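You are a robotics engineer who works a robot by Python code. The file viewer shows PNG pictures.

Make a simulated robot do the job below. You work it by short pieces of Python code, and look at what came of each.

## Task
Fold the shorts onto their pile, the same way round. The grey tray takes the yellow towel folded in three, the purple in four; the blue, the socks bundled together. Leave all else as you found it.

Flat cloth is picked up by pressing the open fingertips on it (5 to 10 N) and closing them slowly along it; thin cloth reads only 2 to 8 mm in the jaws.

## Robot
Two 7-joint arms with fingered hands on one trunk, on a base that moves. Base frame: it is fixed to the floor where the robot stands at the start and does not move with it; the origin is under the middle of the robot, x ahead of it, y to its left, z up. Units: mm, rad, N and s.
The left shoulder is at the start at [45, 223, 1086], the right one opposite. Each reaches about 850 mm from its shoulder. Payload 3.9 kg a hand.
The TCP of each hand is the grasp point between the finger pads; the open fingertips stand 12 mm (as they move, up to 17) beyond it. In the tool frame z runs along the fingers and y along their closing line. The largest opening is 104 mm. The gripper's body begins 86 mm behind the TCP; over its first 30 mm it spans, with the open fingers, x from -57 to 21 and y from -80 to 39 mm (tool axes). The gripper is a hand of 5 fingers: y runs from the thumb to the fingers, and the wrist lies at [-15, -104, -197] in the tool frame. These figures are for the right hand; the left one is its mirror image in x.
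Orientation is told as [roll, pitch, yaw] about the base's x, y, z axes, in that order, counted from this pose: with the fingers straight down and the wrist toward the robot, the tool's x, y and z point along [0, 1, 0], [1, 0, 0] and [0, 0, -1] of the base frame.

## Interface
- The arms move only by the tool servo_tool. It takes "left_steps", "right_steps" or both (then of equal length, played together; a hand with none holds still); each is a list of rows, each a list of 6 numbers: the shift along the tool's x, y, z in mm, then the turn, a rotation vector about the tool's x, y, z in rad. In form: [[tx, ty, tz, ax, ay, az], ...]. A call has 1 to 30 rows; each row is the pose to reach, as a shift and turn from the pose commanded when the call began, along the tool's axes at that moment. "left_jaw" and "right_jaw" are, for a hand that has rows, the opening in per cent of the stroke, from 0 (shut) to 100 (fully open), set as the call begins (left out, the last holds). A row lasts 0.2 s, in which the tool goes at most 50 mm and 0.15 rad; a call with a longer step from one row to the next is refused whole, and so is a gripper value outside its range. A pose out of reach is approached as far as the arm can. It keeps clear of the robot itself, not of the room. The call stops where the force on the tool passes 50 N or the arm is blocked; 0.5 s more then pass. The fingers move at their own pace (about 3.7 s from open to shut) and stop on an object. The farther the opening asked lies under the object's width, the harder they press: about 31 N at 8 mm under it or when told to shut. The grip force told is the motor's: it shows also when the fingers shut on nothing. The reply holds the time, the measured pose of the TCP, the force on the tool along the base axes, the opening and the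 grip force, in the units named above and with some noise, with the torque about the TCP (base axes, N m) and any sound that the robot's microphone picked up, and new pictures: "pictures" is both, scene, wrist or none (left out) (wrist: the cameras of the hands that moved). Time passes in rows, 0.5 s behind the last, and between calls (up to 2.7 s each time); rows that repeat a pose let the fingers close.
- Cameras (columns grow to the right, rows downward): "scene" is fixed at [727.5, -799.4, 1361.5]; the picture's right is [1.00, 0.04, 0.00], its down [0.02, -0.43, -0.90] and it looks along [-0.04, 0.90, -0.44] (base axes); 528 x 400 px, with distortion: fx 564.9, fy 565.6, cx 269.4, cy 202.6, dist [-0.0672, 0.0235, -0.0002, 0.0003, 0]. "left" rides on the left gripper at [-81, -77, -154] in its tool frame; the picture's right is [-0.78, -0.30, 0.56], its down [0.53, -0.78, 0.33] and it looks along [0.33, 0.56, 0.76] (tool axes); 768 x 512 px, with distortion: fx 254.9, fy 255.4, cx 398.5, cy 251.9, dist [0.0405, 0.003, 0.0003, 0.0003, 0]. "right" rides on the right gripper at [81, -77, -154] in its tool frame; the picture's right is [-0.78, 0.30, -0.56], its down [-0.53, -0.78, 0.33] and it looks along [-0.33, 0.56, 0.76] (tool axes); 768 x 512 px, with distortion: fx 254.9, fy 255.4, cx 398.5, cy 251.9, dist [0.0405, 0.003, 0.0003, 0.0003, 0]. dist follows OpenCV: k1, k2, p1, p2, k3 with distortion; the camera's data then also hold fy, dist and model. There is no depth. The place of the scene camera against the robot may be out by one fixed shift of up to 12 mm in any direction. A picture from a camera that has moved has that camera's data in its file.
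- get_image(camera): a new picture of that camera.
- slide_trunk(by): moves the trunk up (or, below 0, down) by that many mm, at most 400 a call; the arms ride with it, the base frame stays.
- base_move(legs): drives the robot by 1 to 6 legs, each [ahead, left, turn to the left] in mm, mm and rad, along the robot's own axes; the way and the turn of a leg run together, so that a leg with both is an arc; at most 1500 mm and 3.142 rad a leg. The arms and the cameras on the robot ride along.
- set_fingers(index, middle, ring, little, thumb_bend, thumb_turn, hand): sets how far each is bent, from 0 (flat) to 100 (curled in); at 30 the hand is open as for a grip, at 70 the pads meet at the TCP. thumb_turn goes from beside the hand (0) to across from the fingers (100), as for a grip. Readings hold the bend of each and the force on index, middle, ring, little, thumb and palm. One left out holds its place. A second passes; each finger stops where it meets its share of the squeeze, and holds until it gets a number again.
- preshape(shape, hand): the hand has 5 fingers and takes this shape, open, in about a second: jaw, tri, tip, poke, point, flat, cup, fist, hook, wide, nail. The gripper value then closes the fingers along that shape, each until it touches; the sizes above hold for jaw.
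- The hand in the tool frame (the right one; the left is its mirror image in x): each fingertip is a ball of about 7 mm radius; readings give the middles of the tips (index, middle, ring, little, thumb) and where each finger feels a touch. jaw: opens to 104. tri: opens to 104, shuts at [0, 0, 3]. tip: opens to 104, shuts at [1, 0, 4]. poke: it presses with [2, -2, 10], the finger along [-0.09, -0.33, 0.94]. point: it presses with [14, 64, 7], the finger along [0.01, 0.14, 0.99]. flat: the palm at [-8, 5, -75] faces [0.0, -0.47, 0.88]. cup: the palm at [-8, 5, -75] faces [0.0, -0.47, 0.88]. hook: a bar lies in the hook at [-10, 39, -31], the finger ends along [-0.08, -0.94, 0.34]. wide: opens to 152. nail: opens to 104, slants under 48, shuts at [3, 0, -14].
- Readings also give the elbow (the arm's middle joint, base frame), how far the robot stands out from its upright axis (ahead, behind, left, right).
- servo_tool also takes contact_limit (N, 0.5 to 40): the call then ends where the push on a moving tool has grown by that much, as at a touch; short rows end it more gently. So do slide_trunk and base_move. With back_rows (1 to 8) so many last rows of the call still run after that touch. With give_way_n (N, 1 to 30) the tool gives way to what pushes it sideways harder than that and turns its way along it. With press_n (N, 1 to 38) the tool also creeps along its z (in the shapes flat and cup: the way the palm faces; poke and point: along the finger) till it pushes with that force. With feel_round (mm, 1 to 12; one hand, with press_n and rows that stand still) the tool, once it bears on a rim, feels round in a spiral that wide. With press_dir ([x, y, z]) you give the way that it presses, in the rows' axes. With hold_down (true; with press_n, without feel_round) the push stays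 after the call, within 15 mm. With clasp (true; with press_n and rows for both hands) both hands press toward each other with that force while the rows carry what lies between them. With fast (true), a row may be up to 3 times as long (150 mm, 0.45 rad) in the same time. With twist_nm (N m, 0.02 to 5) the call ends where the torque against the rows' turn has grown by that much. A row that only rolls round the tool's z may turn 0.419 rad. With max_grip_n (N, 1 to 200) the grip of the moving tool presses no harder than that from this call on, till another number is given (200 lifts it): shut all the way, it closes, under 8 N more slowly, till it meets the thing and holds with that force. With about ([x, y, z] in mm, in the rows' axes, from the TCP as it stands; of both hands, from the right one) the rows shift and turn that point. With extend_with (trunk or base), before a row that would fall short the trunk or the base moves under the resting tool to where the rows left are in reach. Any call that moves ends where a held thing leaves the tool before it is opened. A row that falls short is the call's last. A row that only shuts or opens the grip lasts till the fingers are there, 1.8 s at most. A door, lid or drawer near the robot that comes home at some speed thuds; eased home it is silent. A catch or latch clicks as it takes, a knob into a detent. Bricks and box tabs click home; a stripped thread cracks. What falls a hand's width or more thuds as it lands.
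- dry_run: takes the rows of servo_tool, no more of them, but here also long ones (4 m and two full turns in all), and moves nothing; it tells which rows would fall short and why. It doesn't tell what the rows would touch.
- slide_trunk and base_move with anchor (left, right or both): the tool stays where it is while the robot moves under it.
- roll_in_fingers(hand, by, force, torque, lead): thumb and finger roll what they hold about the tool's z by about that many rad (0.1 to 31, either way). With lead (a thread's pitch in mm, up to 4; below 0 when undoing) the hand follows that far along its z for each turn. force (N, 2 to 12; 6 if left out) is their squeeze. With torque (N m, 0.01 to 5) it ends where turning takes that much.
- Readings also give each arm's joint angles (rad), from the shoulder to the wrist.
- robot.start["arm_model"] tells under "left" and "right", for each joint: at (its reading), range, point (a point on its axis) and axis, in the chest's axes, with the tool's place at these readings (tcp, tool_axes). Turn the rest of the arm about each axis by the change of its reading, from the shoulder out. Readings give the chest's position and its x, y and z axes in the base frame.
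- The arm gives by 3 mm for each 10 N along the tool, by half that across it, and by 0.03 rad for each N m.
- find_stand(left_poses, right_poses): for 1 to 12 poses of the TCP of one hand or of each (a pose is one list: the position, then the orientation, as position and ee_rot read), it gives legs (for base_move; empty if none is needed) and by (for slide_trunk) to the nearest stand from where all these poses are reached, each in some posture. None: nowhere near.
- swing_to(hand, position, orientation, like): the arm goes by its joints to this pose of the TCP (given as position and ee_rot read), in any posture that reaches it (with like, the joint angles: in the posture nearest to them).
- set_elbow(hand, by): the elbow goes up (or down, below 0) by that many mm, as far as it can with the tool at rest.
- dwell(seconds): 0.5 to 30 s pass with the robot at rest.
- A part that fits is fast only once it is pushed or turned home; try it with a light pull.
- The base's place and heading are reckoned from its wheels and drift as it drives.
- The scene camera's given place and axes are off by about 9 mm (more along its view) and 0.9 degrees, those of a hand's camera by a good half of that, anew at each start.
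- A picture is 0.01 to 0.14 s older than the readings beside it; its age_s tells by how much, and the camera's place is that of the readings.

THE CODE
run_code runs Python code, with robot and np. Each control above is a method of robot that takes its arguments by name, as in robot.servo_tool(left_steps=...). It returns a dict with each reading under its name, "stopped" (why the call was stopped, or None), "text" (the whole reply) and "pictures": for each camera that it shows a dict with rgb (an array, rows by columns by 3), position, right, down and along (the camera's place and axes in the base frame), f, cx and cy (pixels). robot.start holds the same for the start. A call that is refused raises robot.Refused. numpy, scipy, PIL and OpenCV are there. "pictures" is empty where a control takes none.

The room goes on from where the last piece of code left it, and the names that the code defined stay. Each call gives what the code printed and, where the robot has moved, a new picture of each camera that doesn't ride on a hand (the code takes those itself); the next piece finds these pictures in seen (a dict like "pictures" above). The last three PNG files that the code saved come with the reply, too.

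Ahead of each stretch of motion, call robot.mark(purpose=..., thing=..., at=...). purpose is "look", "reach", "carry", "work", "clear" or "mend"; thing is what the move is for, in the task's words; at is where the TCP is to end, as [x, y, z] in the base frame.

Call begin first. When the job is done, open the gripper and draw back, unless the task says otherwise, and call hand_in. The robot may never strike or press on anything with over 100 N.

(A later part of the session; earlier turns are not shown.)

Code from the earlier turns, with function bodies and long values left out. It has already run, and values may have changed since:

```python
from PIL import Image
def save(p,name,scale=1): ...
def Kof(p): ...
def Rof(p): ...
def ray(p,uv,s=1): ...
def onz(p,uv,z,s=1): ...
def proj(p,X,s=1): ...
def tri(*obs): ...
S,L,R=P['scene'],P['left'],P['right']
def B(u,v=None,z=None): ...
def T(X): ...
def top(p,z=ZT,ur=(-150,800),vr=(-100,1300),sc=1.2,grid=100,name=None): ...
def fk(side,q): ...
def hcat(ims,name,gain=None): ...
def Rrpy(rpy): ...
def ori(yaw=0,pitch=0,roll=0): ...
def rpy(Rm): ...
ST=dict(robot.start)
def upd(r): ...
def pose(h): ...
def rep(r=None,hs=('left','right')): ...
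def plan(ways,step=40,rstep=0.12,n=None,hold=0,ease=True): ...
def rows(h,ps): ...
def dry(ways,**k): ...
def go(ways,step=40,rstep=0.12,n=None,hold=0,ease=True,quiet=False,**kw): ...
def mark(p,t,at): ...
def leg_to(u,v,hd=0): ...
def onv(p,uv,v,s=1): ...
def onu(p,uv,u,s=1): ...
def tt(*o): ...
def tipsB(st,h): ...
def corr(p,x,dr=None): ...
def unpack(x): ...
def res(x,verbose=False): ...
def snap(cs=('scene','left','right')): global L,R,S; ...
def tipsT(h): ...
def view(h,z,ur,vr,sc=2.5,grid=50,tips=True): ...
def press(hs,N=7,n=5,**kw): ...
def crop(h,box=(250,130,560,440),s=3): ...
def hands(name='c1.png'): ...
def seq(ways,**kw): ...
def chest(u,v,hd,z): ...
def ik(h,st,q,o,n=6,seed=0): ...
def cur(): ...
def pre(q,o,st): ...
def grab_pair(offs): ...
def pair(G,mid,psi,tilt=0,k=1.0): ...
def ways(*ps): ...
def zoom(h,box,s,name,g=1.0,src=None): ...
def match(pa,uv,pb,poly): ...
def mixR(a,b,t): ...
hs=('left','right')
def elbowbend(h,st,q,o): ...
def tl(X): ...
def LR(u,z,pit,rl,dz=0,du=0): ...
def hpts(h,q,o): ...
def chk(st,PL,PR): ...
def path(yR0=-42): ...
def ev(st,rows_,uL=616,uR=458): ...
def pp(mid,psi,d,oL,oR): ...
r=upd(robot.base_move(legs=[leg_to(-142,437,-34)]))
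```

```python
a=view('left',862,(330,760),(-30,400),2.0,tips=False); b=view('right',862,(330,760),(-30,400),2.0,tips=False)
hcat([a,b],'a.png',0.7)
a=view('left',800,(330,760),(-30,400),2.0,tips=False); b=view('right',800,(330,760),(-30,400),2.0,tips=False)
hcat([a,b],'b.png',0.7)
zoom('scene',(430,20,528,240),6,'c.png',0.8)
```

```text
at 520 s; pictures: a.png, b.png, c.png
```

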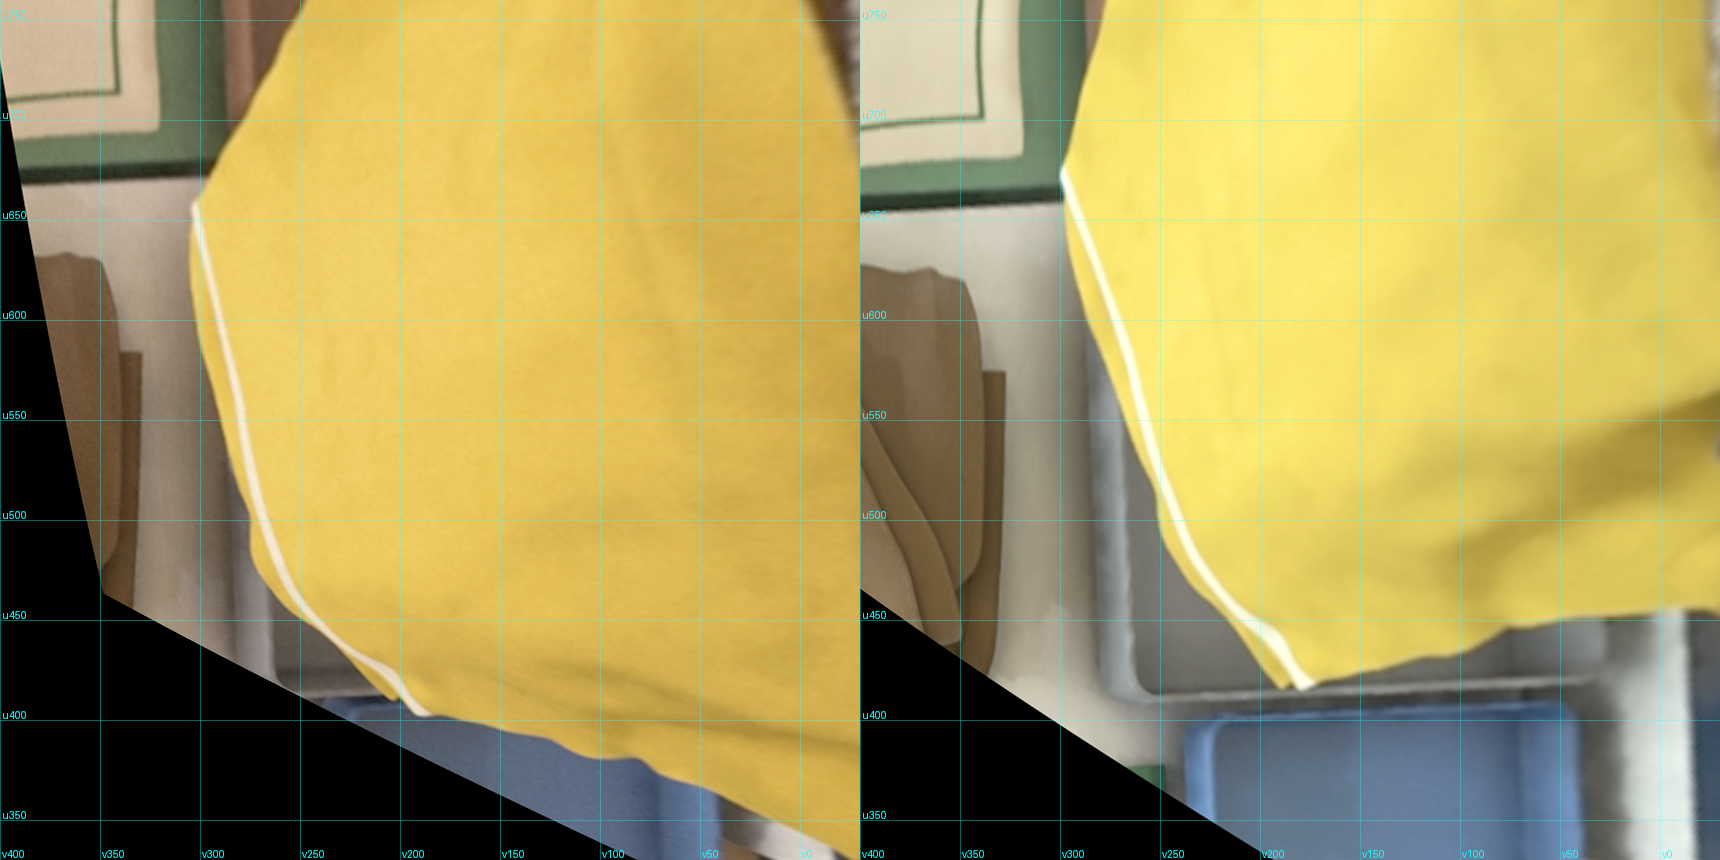

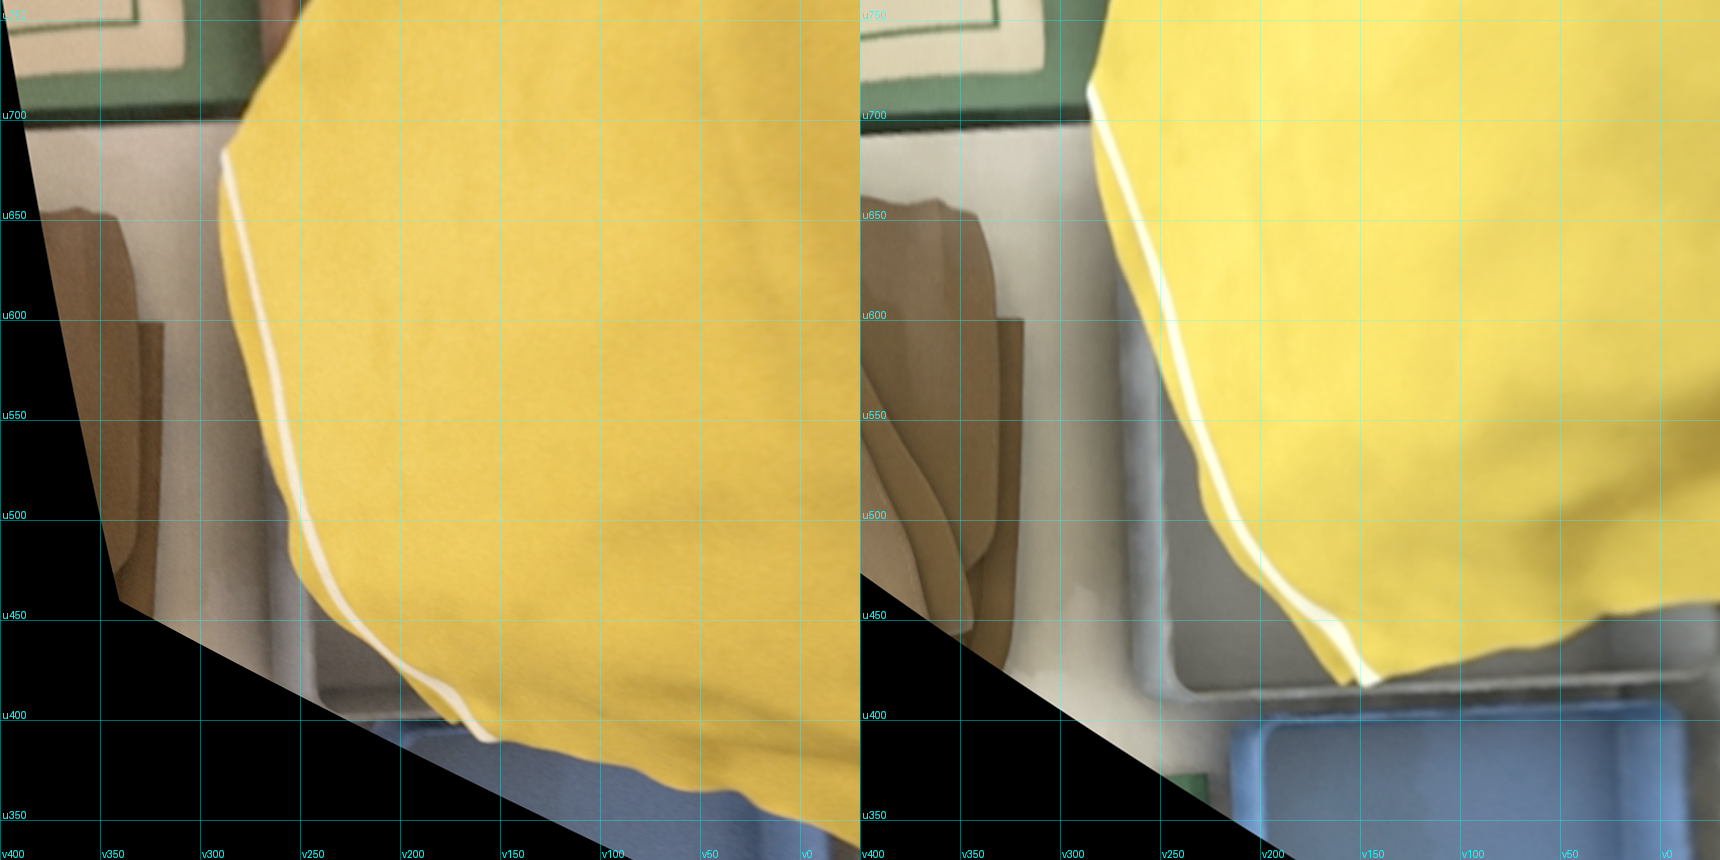

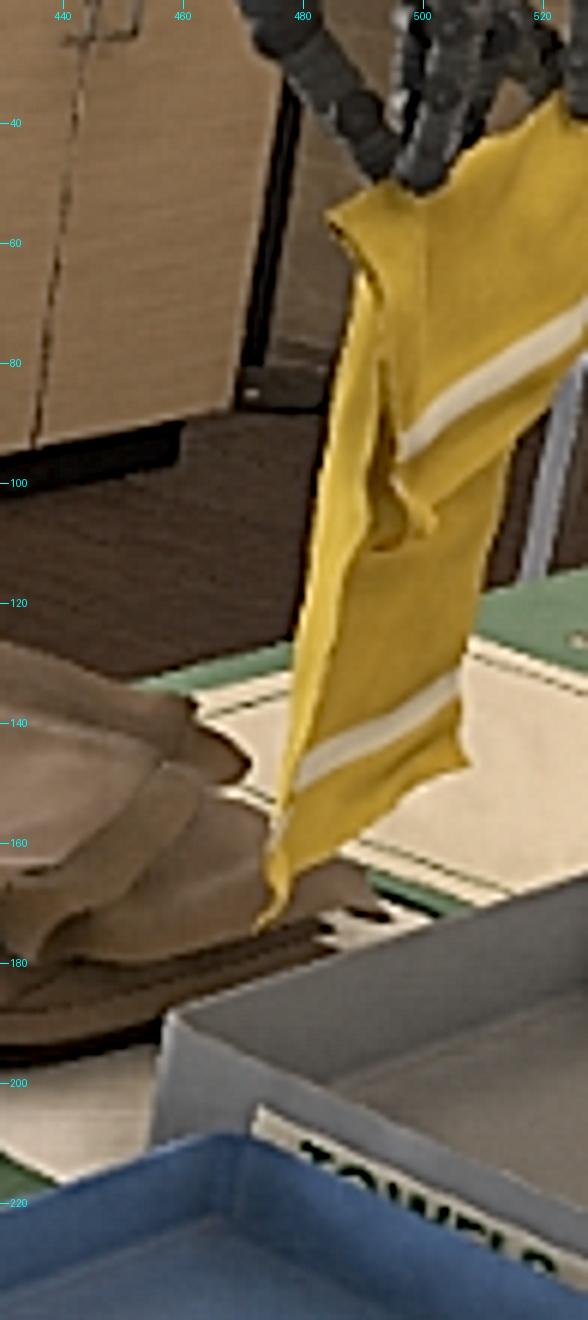

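```python
PSI=-87.7
def tp(v,z,oL,oR,d=155,u0=543): return pp((u0-(v-140)*0.04,v,z),PSI,d,oL,oR)
w=tp(308,1146,(-80,22,4),(-42,22,18));st=(-138,433,-33.9,1132);chk(st,w['left'],w['right'])
d=dry(ways(w),step=12)
if 'every row' in d['text']:
    mark('carry','yellow towel',(536,308,1076))
    r=go(ways(w),step=10,rstep=0.06)
    snap(['scene','left','right'])
    a=view('left',925,(330,760),(100,400),2.0,tips=False); b=view('right',925,(330,760),(100,400),2.0,tips=False)
    hcat([a,b],'a.png',0.7)
    zoom('scene',(430,20,528,240),5,'c.png',0.8)
```

```text
reach 603 555 ik (0.0, 0.61, 6) (0.0, 0.14, 2) elb [ 344.  582. 1138.] [  65.  154. 1246.] near 126 ('cam', 'cam') Llit [ 656.  313. 1164.] [ 663.  301. 1206.] Rlit [ 438.  264. 1149.] [ 438.  241. 1186.] th [ 601.  364. 1173.] [ 410.  330. 1171.]
7 rows: every row is in reach
left T [ 612.7  309.3 1145.7] yaw/pitch/roll [-79.8  21.9   3.8] F [ 0.3 -0.4  0. ] gap 0.0 grip 13.0 ff [0.0, 0.0, 0.0, 0.0, 0.1, 0.0] elb [ 340.  585. 1142.]
right T [ 458.6  302.  1145.6] yaw/pitch/roll [-42.1  22.   18. ] F [-0.2 -0.3 -0.1] gap 0.0 grip 13.0 ff [0.1, 0.0, 0.0, 0.1, 0.1, 0.1] elb [  69.  150. 1214.]
t 524.2 base [-138.  433.] -33.9 chest [-142.  439. 1131.] [-247.0, 144.0]
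at 525 s; pictures: scene, a.png, c.png
```

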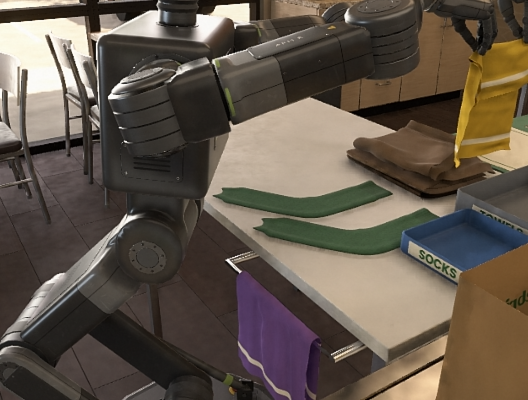

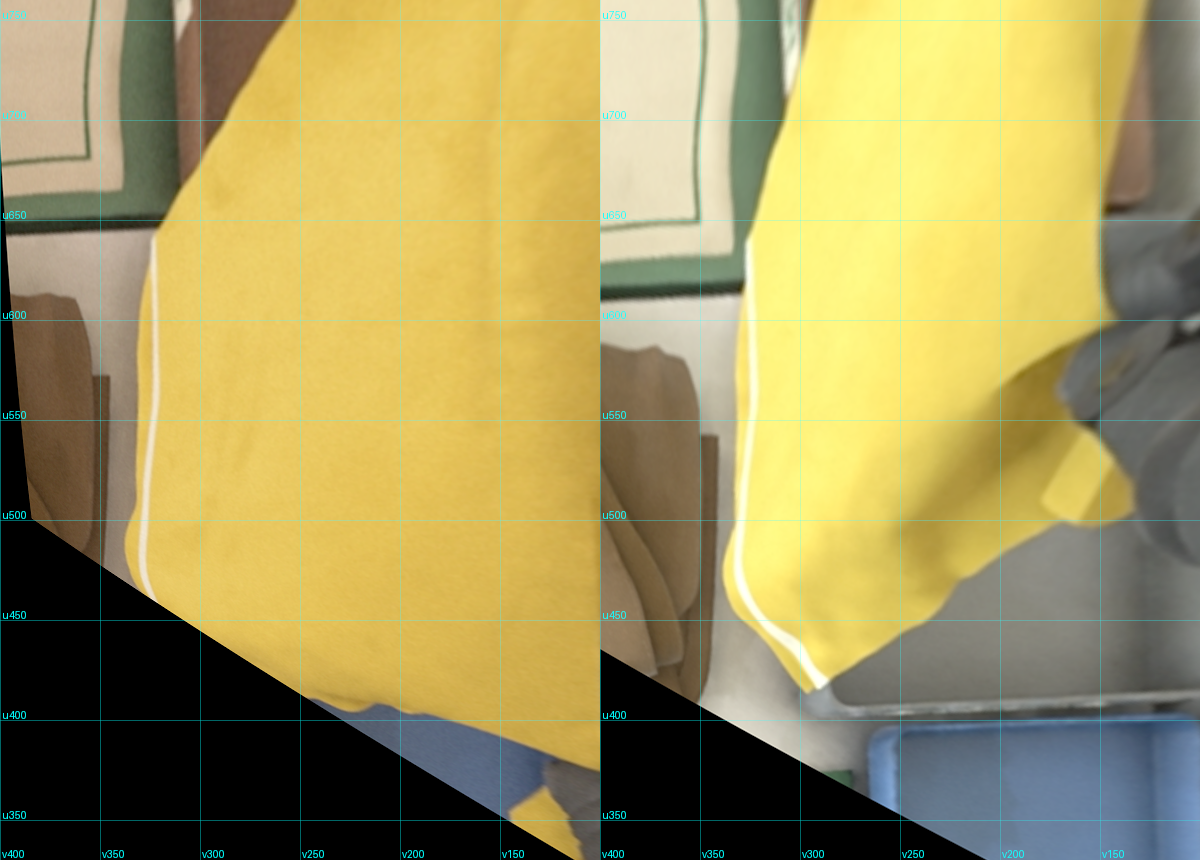

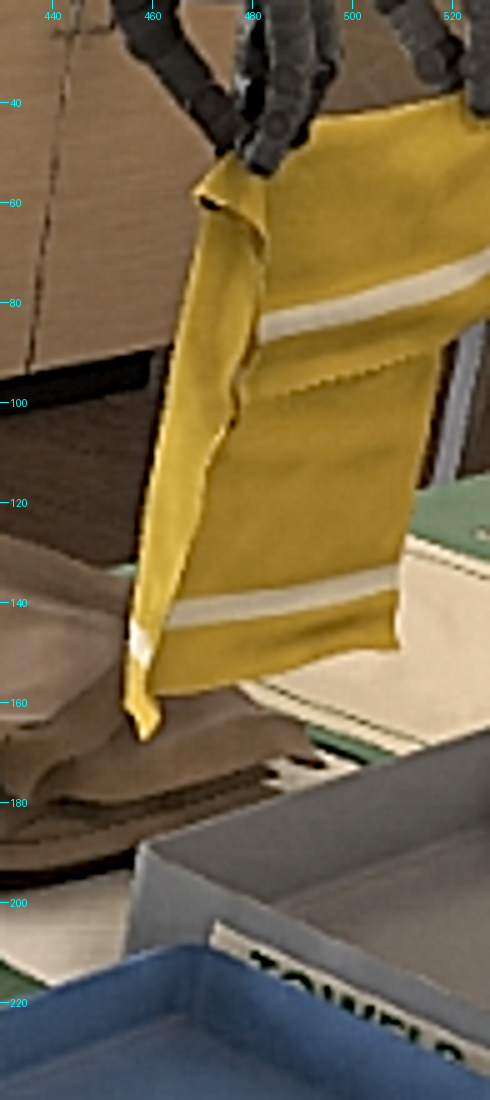

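```python
r=upd(robot.slide_trunk(by=-68));rep(r)
def tq(v,z,oL,oR,dv=0,dz=0,d=155,u0=545):
    w=tp(v,z,oL,oR,d,u0);q=np.array(w['right'][0])+[0,dv,dz];w['right']=(tuple(q),w['right'][1]);return w
W=[tq(262,1062,(-82,26,6),(-46,24,14),0,-9),tq(200,1040,(-84,30,8),(-50,28,10),3,-9),tq(150,1020,(-85,32,10),(-54,30,8),5,-8),tq(105,1000,(-85,33,12),(-56,32,8),6,-7)]
d=dry(ways(*W),step=12)
snap(['scene','left','right'])
hcat([Image.fromarray(L['rgb']),Image.fromarray(R['rgb'])],'a.png',0.8)
zoom('scene',(430,60,528,240),6,'c.png',0.8)
```

```text
left T [ 610.9  309.5 1080.7] yaw/pitch/roll [-79.8  22.    3.7] F [ 0.2 -0.8  0. ] gap 0.0 grip 12.8 ff [0.0, 0.0, 0.0, 0.0, 0.0, 0.0] elb [ 359.  559. 1036.]
right T [ 457.2  303.4 1079.7] yaw/pitch/roll [-41.8  22.1  17.9] F [-0.2 -0.5  0.2] gap 0.0 grip 12.7 ff [0.0, 0.0, 0.0, 0.0, 0.0, 0.0] elb [ 108.  172. 1045.]
t 527.3 base [-138.  433.] -33.9 chest [-122.  426. 1061.] [-179.0, 212.0]
21 rows: every row is in reach
at 528 s; pictures: scene, a.png, c.png
```

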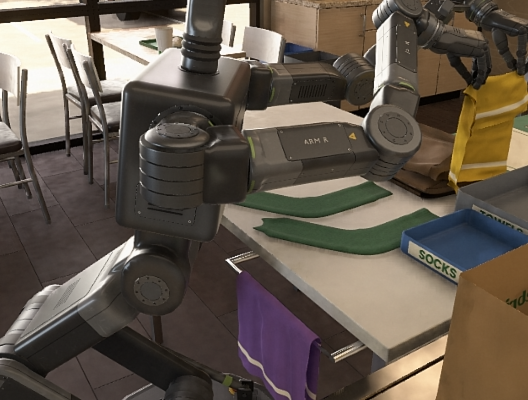

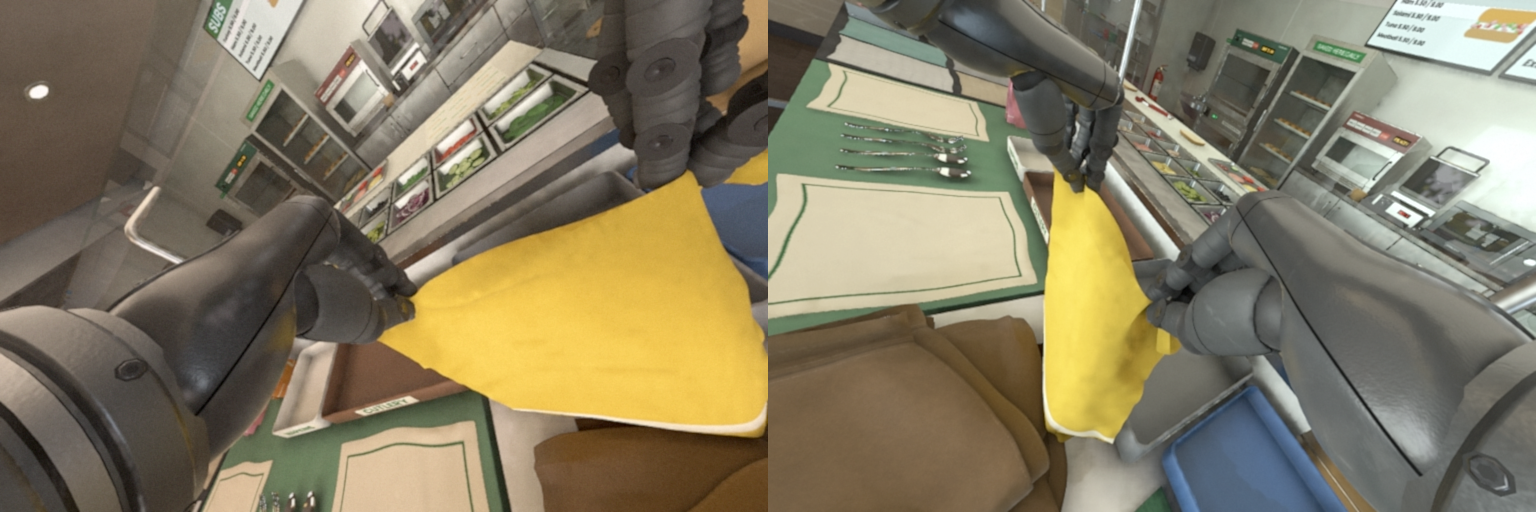

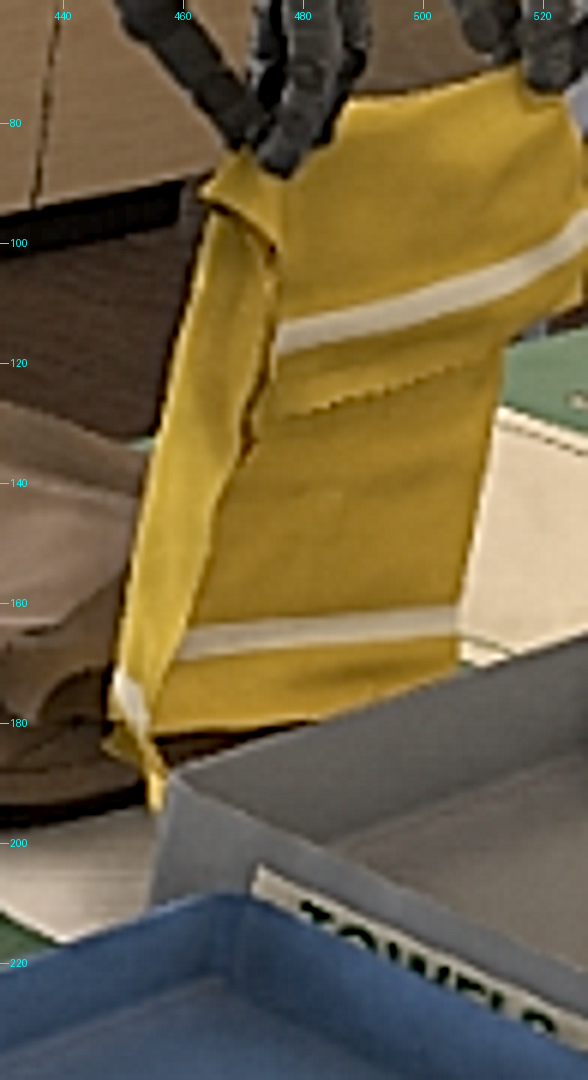

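```python
mark('work','yellow towel',(546,105,1000))
r=go(ways(*W[:3]),step=11)
snap(['scene','left','right'])
hcat([Image.fromarray(L['rgb']),Image.fromarray(R['rgb'])],'b.png',0.8)
a=view('left',862,(360,740),(60,380),2.5,tips=False); b=view('right',862,(360,740),(60,380),2.5,tips=False)
hcat([a,b],'a.png',0.7)
zoom('scene',(430,100,528,260),6,'c.png',0.8)
```

```text
left T [ 623.9  153.2 1017.2] yaw/pitch/roll [-85.3  32.1  10.4] F [ 0.2 -0.8  0. ] gap 0.0 grip 13.1 ff [0.0, 0.0, 0.0, 0.0, 0.0, 0.0] elb [ 339.  478. 1013.]
right T [ 468.   151.4 1009.7] yaw/pitch/roll [-54.1  29.5   8. ] F [-0.1 -0.2  0.2] gap 0.0 grip 13.5 ff [0.0, 0.0, 0.1, 0.0, 0.1, 0.0] elb [  83.   92. 1101.]
t 532.5 base [-138.  433.] -33.9 chest [-121.  425. 1062.] [-179.0, 212.0]
at 533 s; pictures: scene, b.png, a.png, c.png
```

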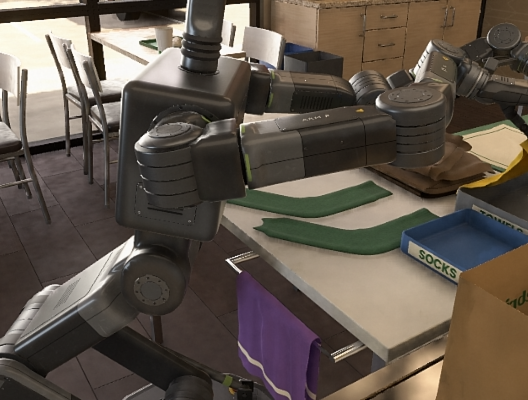

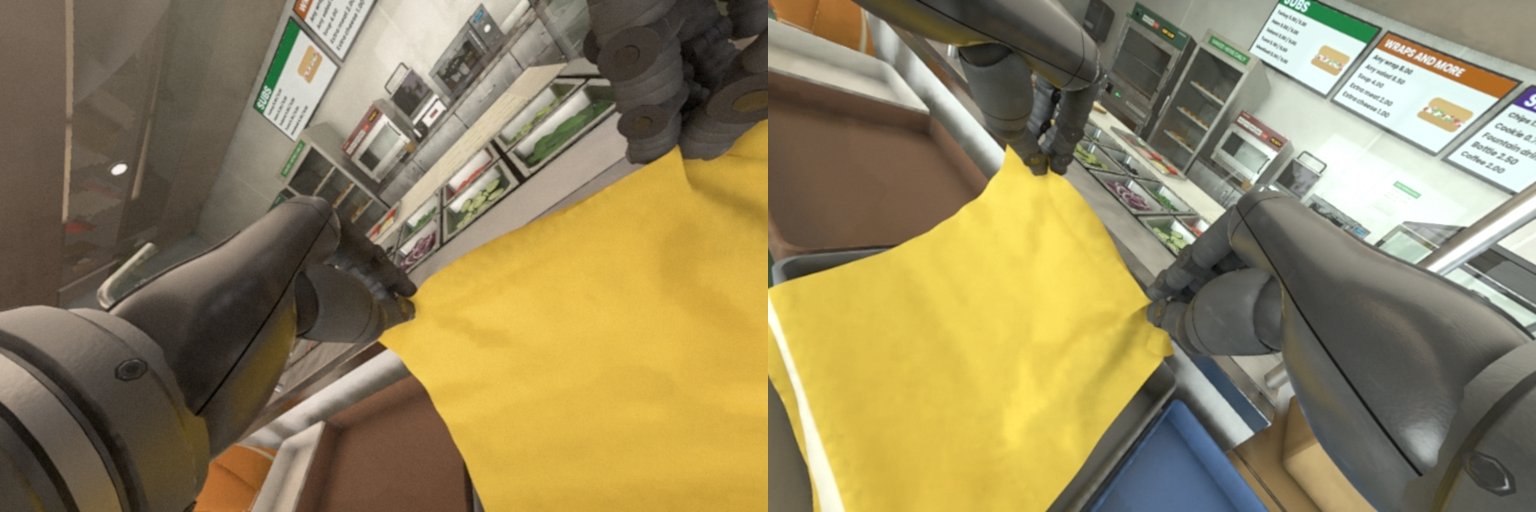

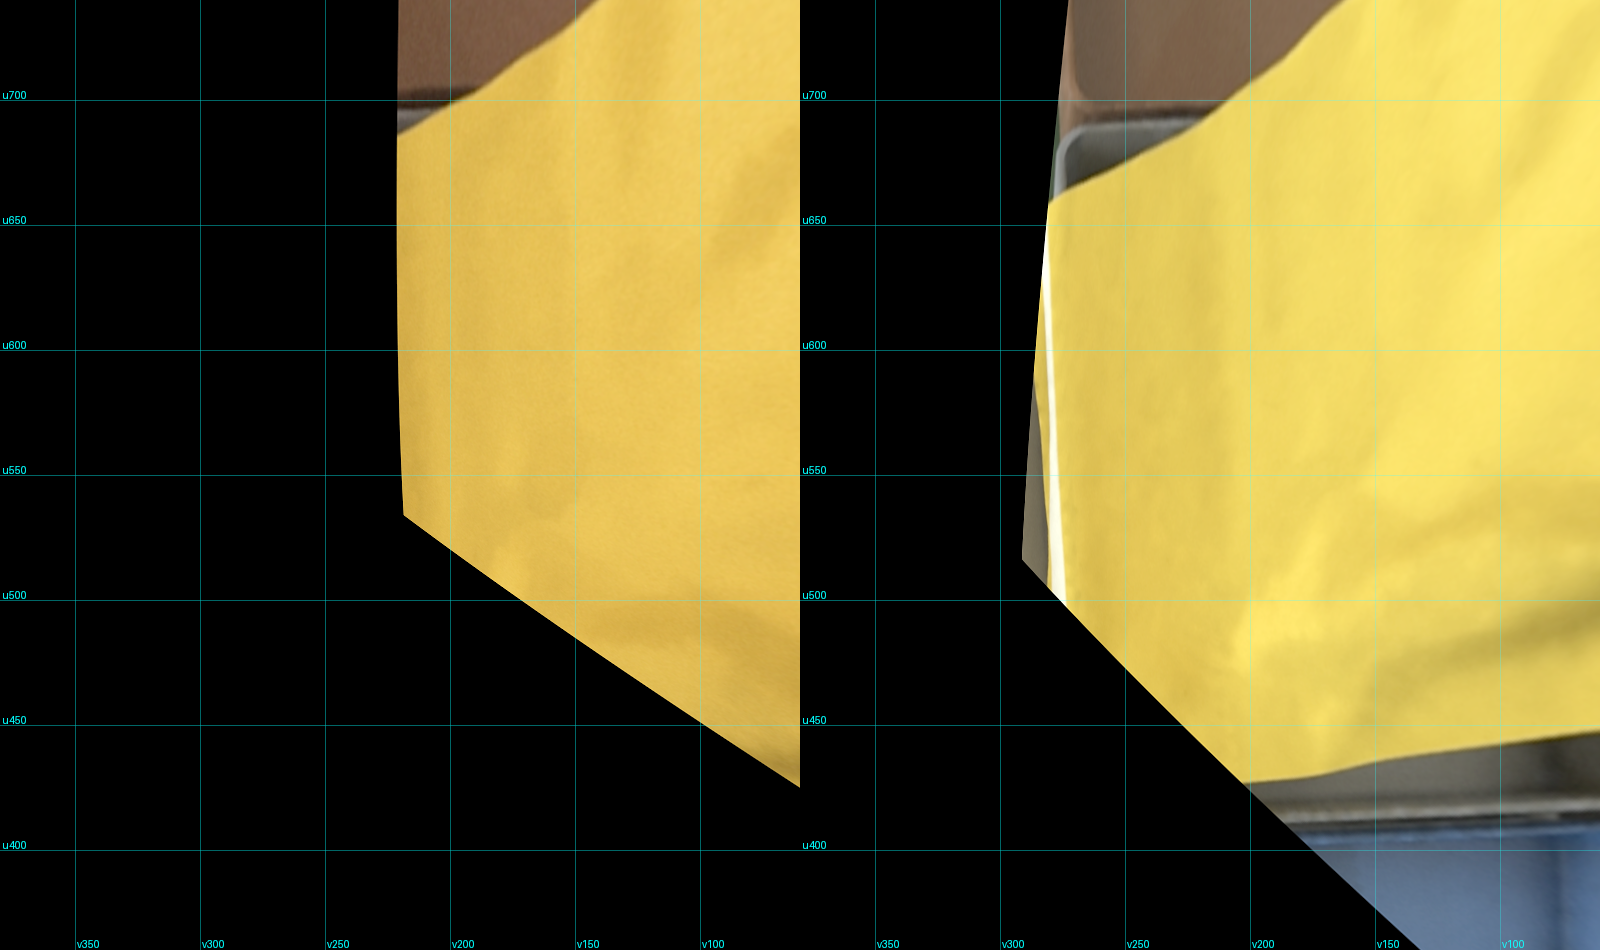

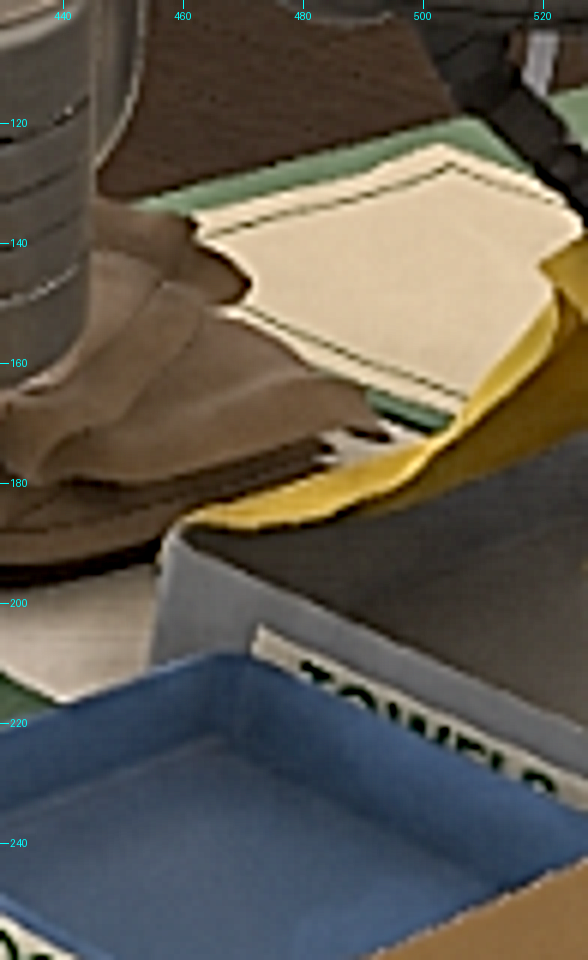

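```python
W2=[tq(120,1000,(-85,30,11),(-55,28,8),5,-8,u0=548),tq(88,982,(-85,28,12),(-56,26,8),6,-7,u0=548)]
d=dry(ways(*W2),step=12)
if 'every row' in d['text']:
    r=go(ways(*W2),step=8,hold=2)
    snap(['scene','left','right'])
    hcat([Image.fromarray(L['rgb']),Image.fromarray(R['rgb'])],'b.png',0.8)
    a=view('left',805,(360,740),(0,320),2.5,tips=False); b=view('right',805,(360,740),(0,320),2.5,tips=False)
    hcat([a,b],'a.png',0.7)
    zoom('scene',(430,120,528,260),7,'c.png',0.8)
```

```text
8 rows: left hand would fall short: row 7, 8 (row 7: the arm is stretched; short by 7.0 mm and 0.0 rad; the last pose is in reach with the trunk moved by -50.0 mm; with extend_with the robot looks for a place from which the rows are in reach)
at 533 s; pictures: scene
```

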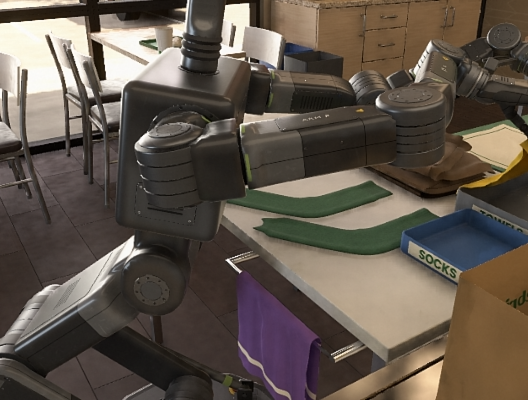

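```python
print(ST['chest axes'],T(ST['chest position']))
def reach(h,q,o):
    c=np.array(ST['chest position']);Rc=np.array(ST['chest axes']).reshape(3,3).T;sg=1 if h=='left' else -1
    sh=c+Rc@np.array([38.6,sg*223.1,0.5]);w=B(q)+o@np.array([sg*15,-104,-197]);return round(float(np.linalg.norm(w-sh)))
def rr(w):
    a,b=hpts('left',*w['left']),hpts('right',*w['right'])
    dm=min((np.linalg.norm(a[i]-b[j]),i,j) for i in a for j in b)
    return reach('left',*w['left']),reach('right',*w['right']),round(dm[0]),dm[1:]
for w in W+W2: print(rr(w))
for oL in [(-85,28,12),(-85,38,12),(-85,38,18),(-80,38,14),(-85,45,14)]:
    print(oL,[rr(tq(v,z,oL,(-56,28,10),6,-7,u0=547)) for v,z in[(88,982),(70,930)]])
for oL in [(-86,12,10),(-86,18,12),(-82,14,12)]:
    print(oL,rr(tq(195,822,oL,(-54,12,4),6,0,u0=547)))
```

```text
[[0.9865, 0.0131, -0.1634], [-0.0136, 0.9999, -0.0016], [0.1633, 0.0038, 0.9866]] [-121.388  424.639 1061.5  ]
(587, 542, 109, ('cam', 'cam'))
(596, 542, 96, ('cam', 'cam'))
(608, 546, 83, ('cam', 'cam'))
(620, 545, 78, ('cam', 'cam'))
(622, 551, 78, ('cam', 'cam'))
(637, 555, 73, ('cam', 'cam'))
(-85, 28, 12) [(636, 546, 79, ('cam', 'cam')), (643, 545, 79, ('cam', 'cam'))]
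(-85, 38, 12) [(623, 546, 84, ('cam', 'cam')), (634, 545, 84, ('cam', 'cam'))]
(-85, 38, 18) [(608, 546, 83, ('cam', 'cam')), (619, 545, 83, ('cam', 'cam'))]
(-80, 38, 14) [(606, 546, 79, ('cam', 'cam')), (616, 545, 79, ('cam', 'cam'))]
(-85, 45, 14) [(613, 546, 93, ('cam', 'cam')), (625, 545, 93, ('cam', 'cam'))]
(-86, 12, 10) (614, 584, 62, ('cam', 'cam'))
(-86, 18, 12) (602, 584, 60, ('cam', 'cam'))
(-82, 14, 12) (598, 584, 60, ('cam', 'cam'))
at 533 s; pictures: none, as the robot has not moved
```

```python
W2=[tq(120,1000,(-84,34,12),(-55,29,9),5,-8,u0=548),tq(88,982,(-82,37,14),(-56,28,10),6,-7,u0=548)]
d=dry(ways(*W2),step=12)
if 'every row' in d['text']:
    r=go(ways(*W2),step=8,hold=2)
    snap(['scene','left','right'])
    hcat([Image.fromarray(L['rgb']),Image.fromarray(R['rgb'])],'b.png',0.8)
    a=view('left',805,(360,740),(0,320),2.5,tips=False); b=view('right',805,(360,740),(0,320),2.5,tips=False)
    hcat([a,b],'a.png',0.7)
    zoom('scene',(430,120,528,260),7,'c.png',0.8)
```

```text
8 rows: every row is in reach
left T [627.5  91.1 981.5] yaw/pitch/roll [-81.8  36.8  13.7] F [ 0.5 -0.9  0.2] gap 0.0 grip 12.9 ff [0.1, 0.0, 0.1, 0.1, 0.1, 0.0] elb [322. 447. 991.]
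right T [473.1  91.2 974.4] yaw/pitch/roll [-55.9  28.6  10. ] F [-0.2 -0.2  0.2] gap 0.0 grip 12.8 ff [0.1, 0.0, 0.1, 0.1, 0.0, 0.0] elb [  69.   58. 1076.]
t 536.0 base [-138.  433.] -33.9 chest [-122.  424. 1062.] [-179.0, 212.0]
at 536 s; pictures: scene, b.png, a.png, c.png
```

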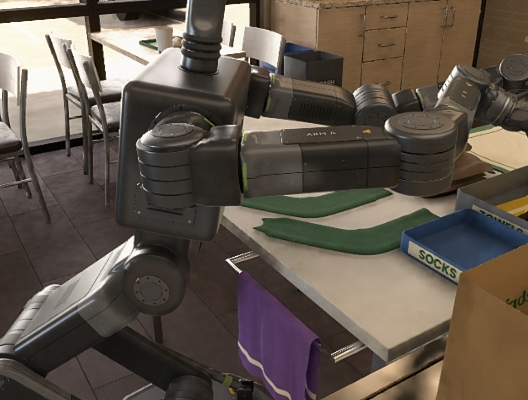

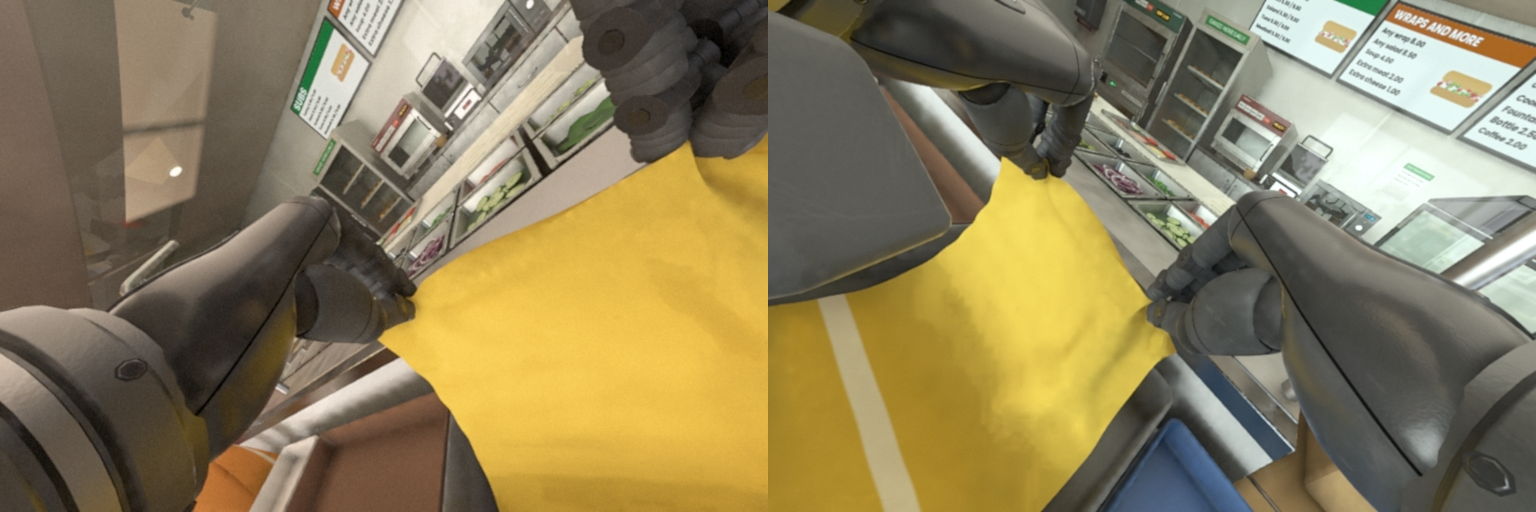

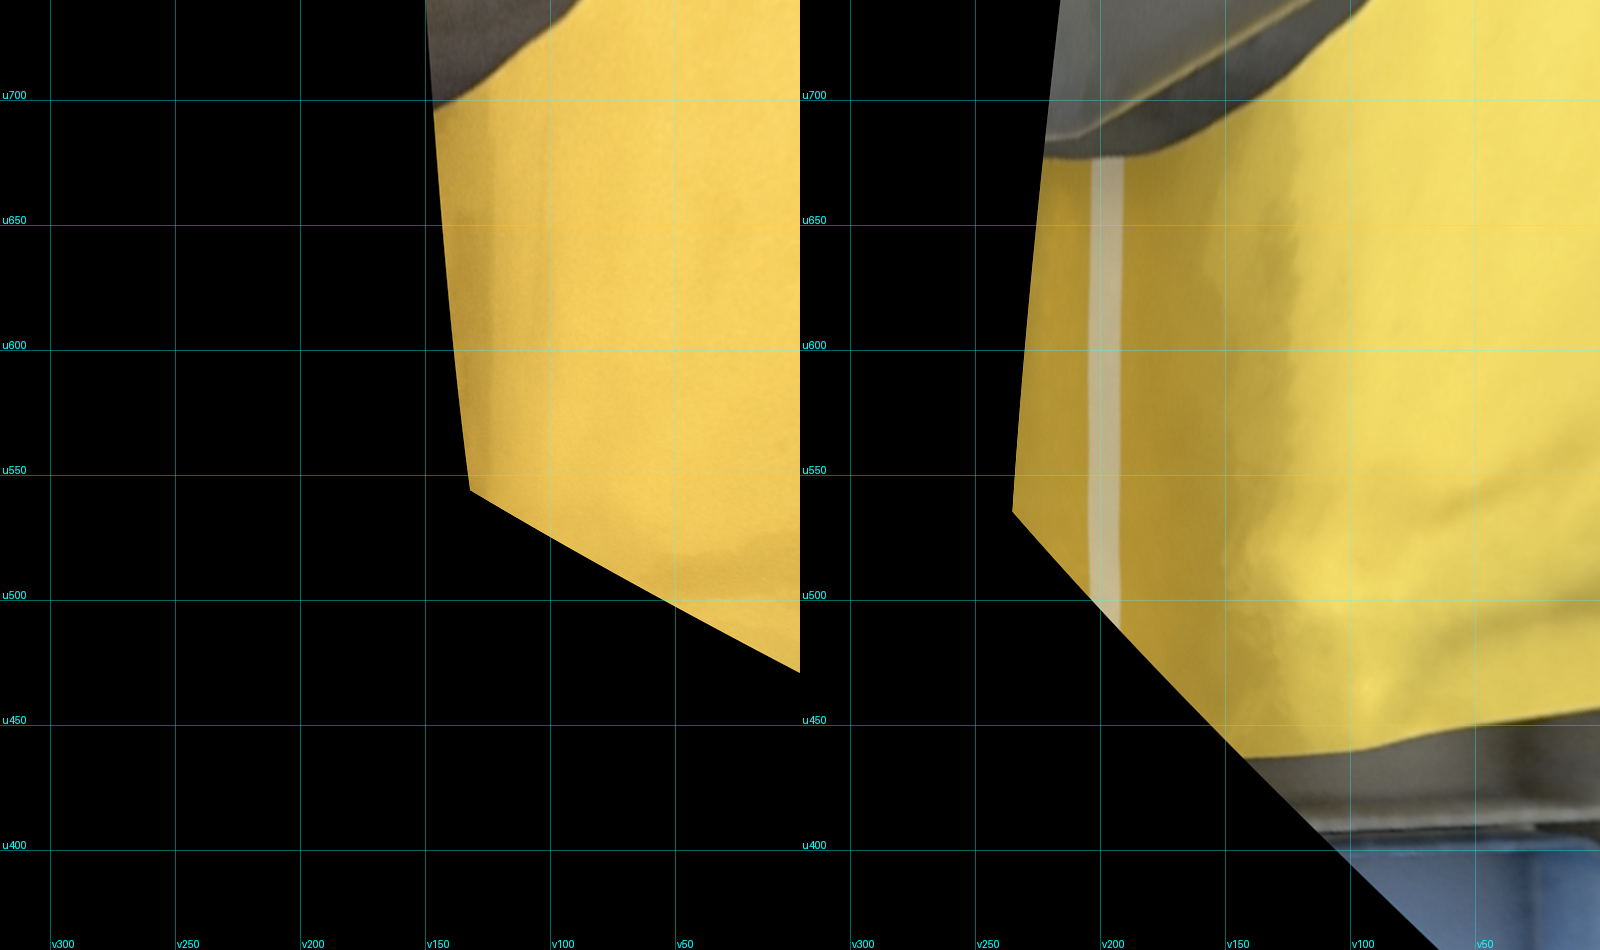

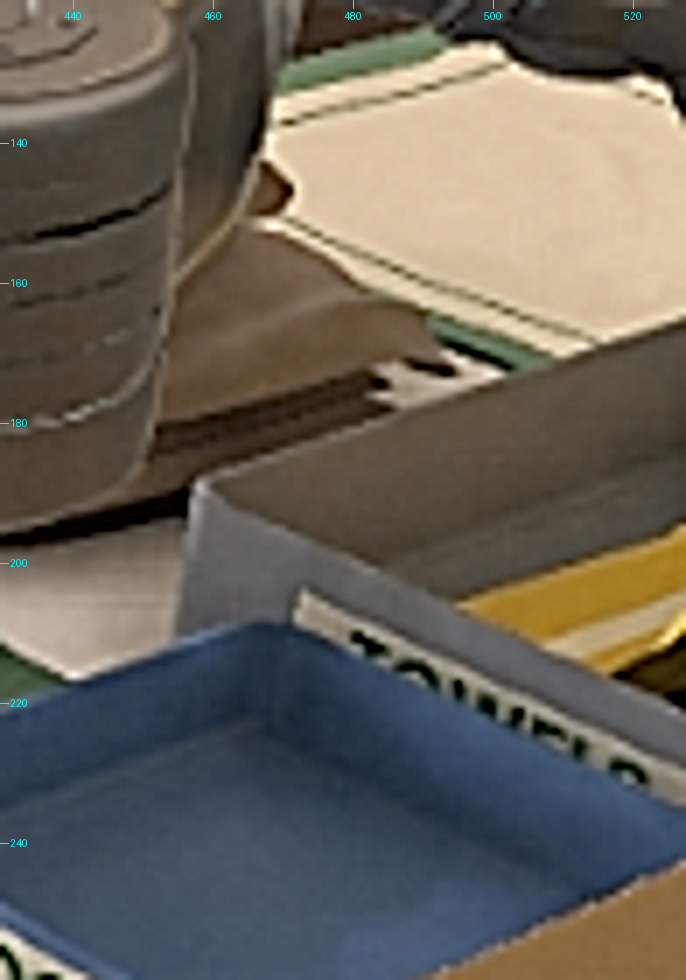

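```python
def t2(uL,v,z,oL,oR,dv=0,dz=0,d=155): return {'left':((uL,v,z),ori(*oL)),'right':((uL-d,v+dv,z+dz),ori(*oR))}
W3=[t2(626,74,994,(-82,37,14),(-55,28,11),0,-3),t2(627,78,975,(-83,34,13),(-55,27,10),0,-2),t2(628,84,958,(-84,32,13),(-55,26,10),0,-1)]
for w in W3: print(rr(w))
d=dry(ways(*W3),step=8)
if 'every row' in d['text']:
    r=seq({h:[(*w[h],n) for w,n in zip(W3,(4,3,3))] for h in hs})
    snap(['scene','left','right'])
    hcat([Image.fromarray(L['rgb']),Image.fromarray(R['rgb'])],'b.png',0.8)
    a=view('left',805,(360,740),(0,320),2.5,tips=False); b=view('right',805,(360,740),(0,320),2.5,tips=False)
    hcat([a,b],'a.png',0.7)
    zoom('scene',(430,120,528,260),7,'c.png',0.8)
```

```text
(620, 542, 85, ('cam', 'cam'))
(627, 546, 82, ('cam', 'cam'))
(629, 547, 82, ('cam', 'cam'))
10 rows: every row is in reach
left T [627.3  84.5 958.7] yaw/pitch/roll [-84.2  32.   13.2] F [ 0.3 -0.6 -0.2] gap 0.0 grip 12.8 ff [0.0, 0.1, 0.0, 0.1, 0.1, 0.0] elb [ 319.  432. 1025.]
right T [472.3  83.6 957.4] yaw/pitch/roll [-55.1  25.6  10.1] F [-0.2 -0.3  0. ] gap 0.0 grip 12.8 ff [0.0, 0.0, 0.0, 0.0, 0.0, 0.0] elb [  65.   51. 1069.]
t 539.7 base [-138.  433.] -33.9 chest [-121.  424. 1061.] [-179.0, 212.0]
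at 540 s; pictures: scene, b.png, a.png, c.png
```

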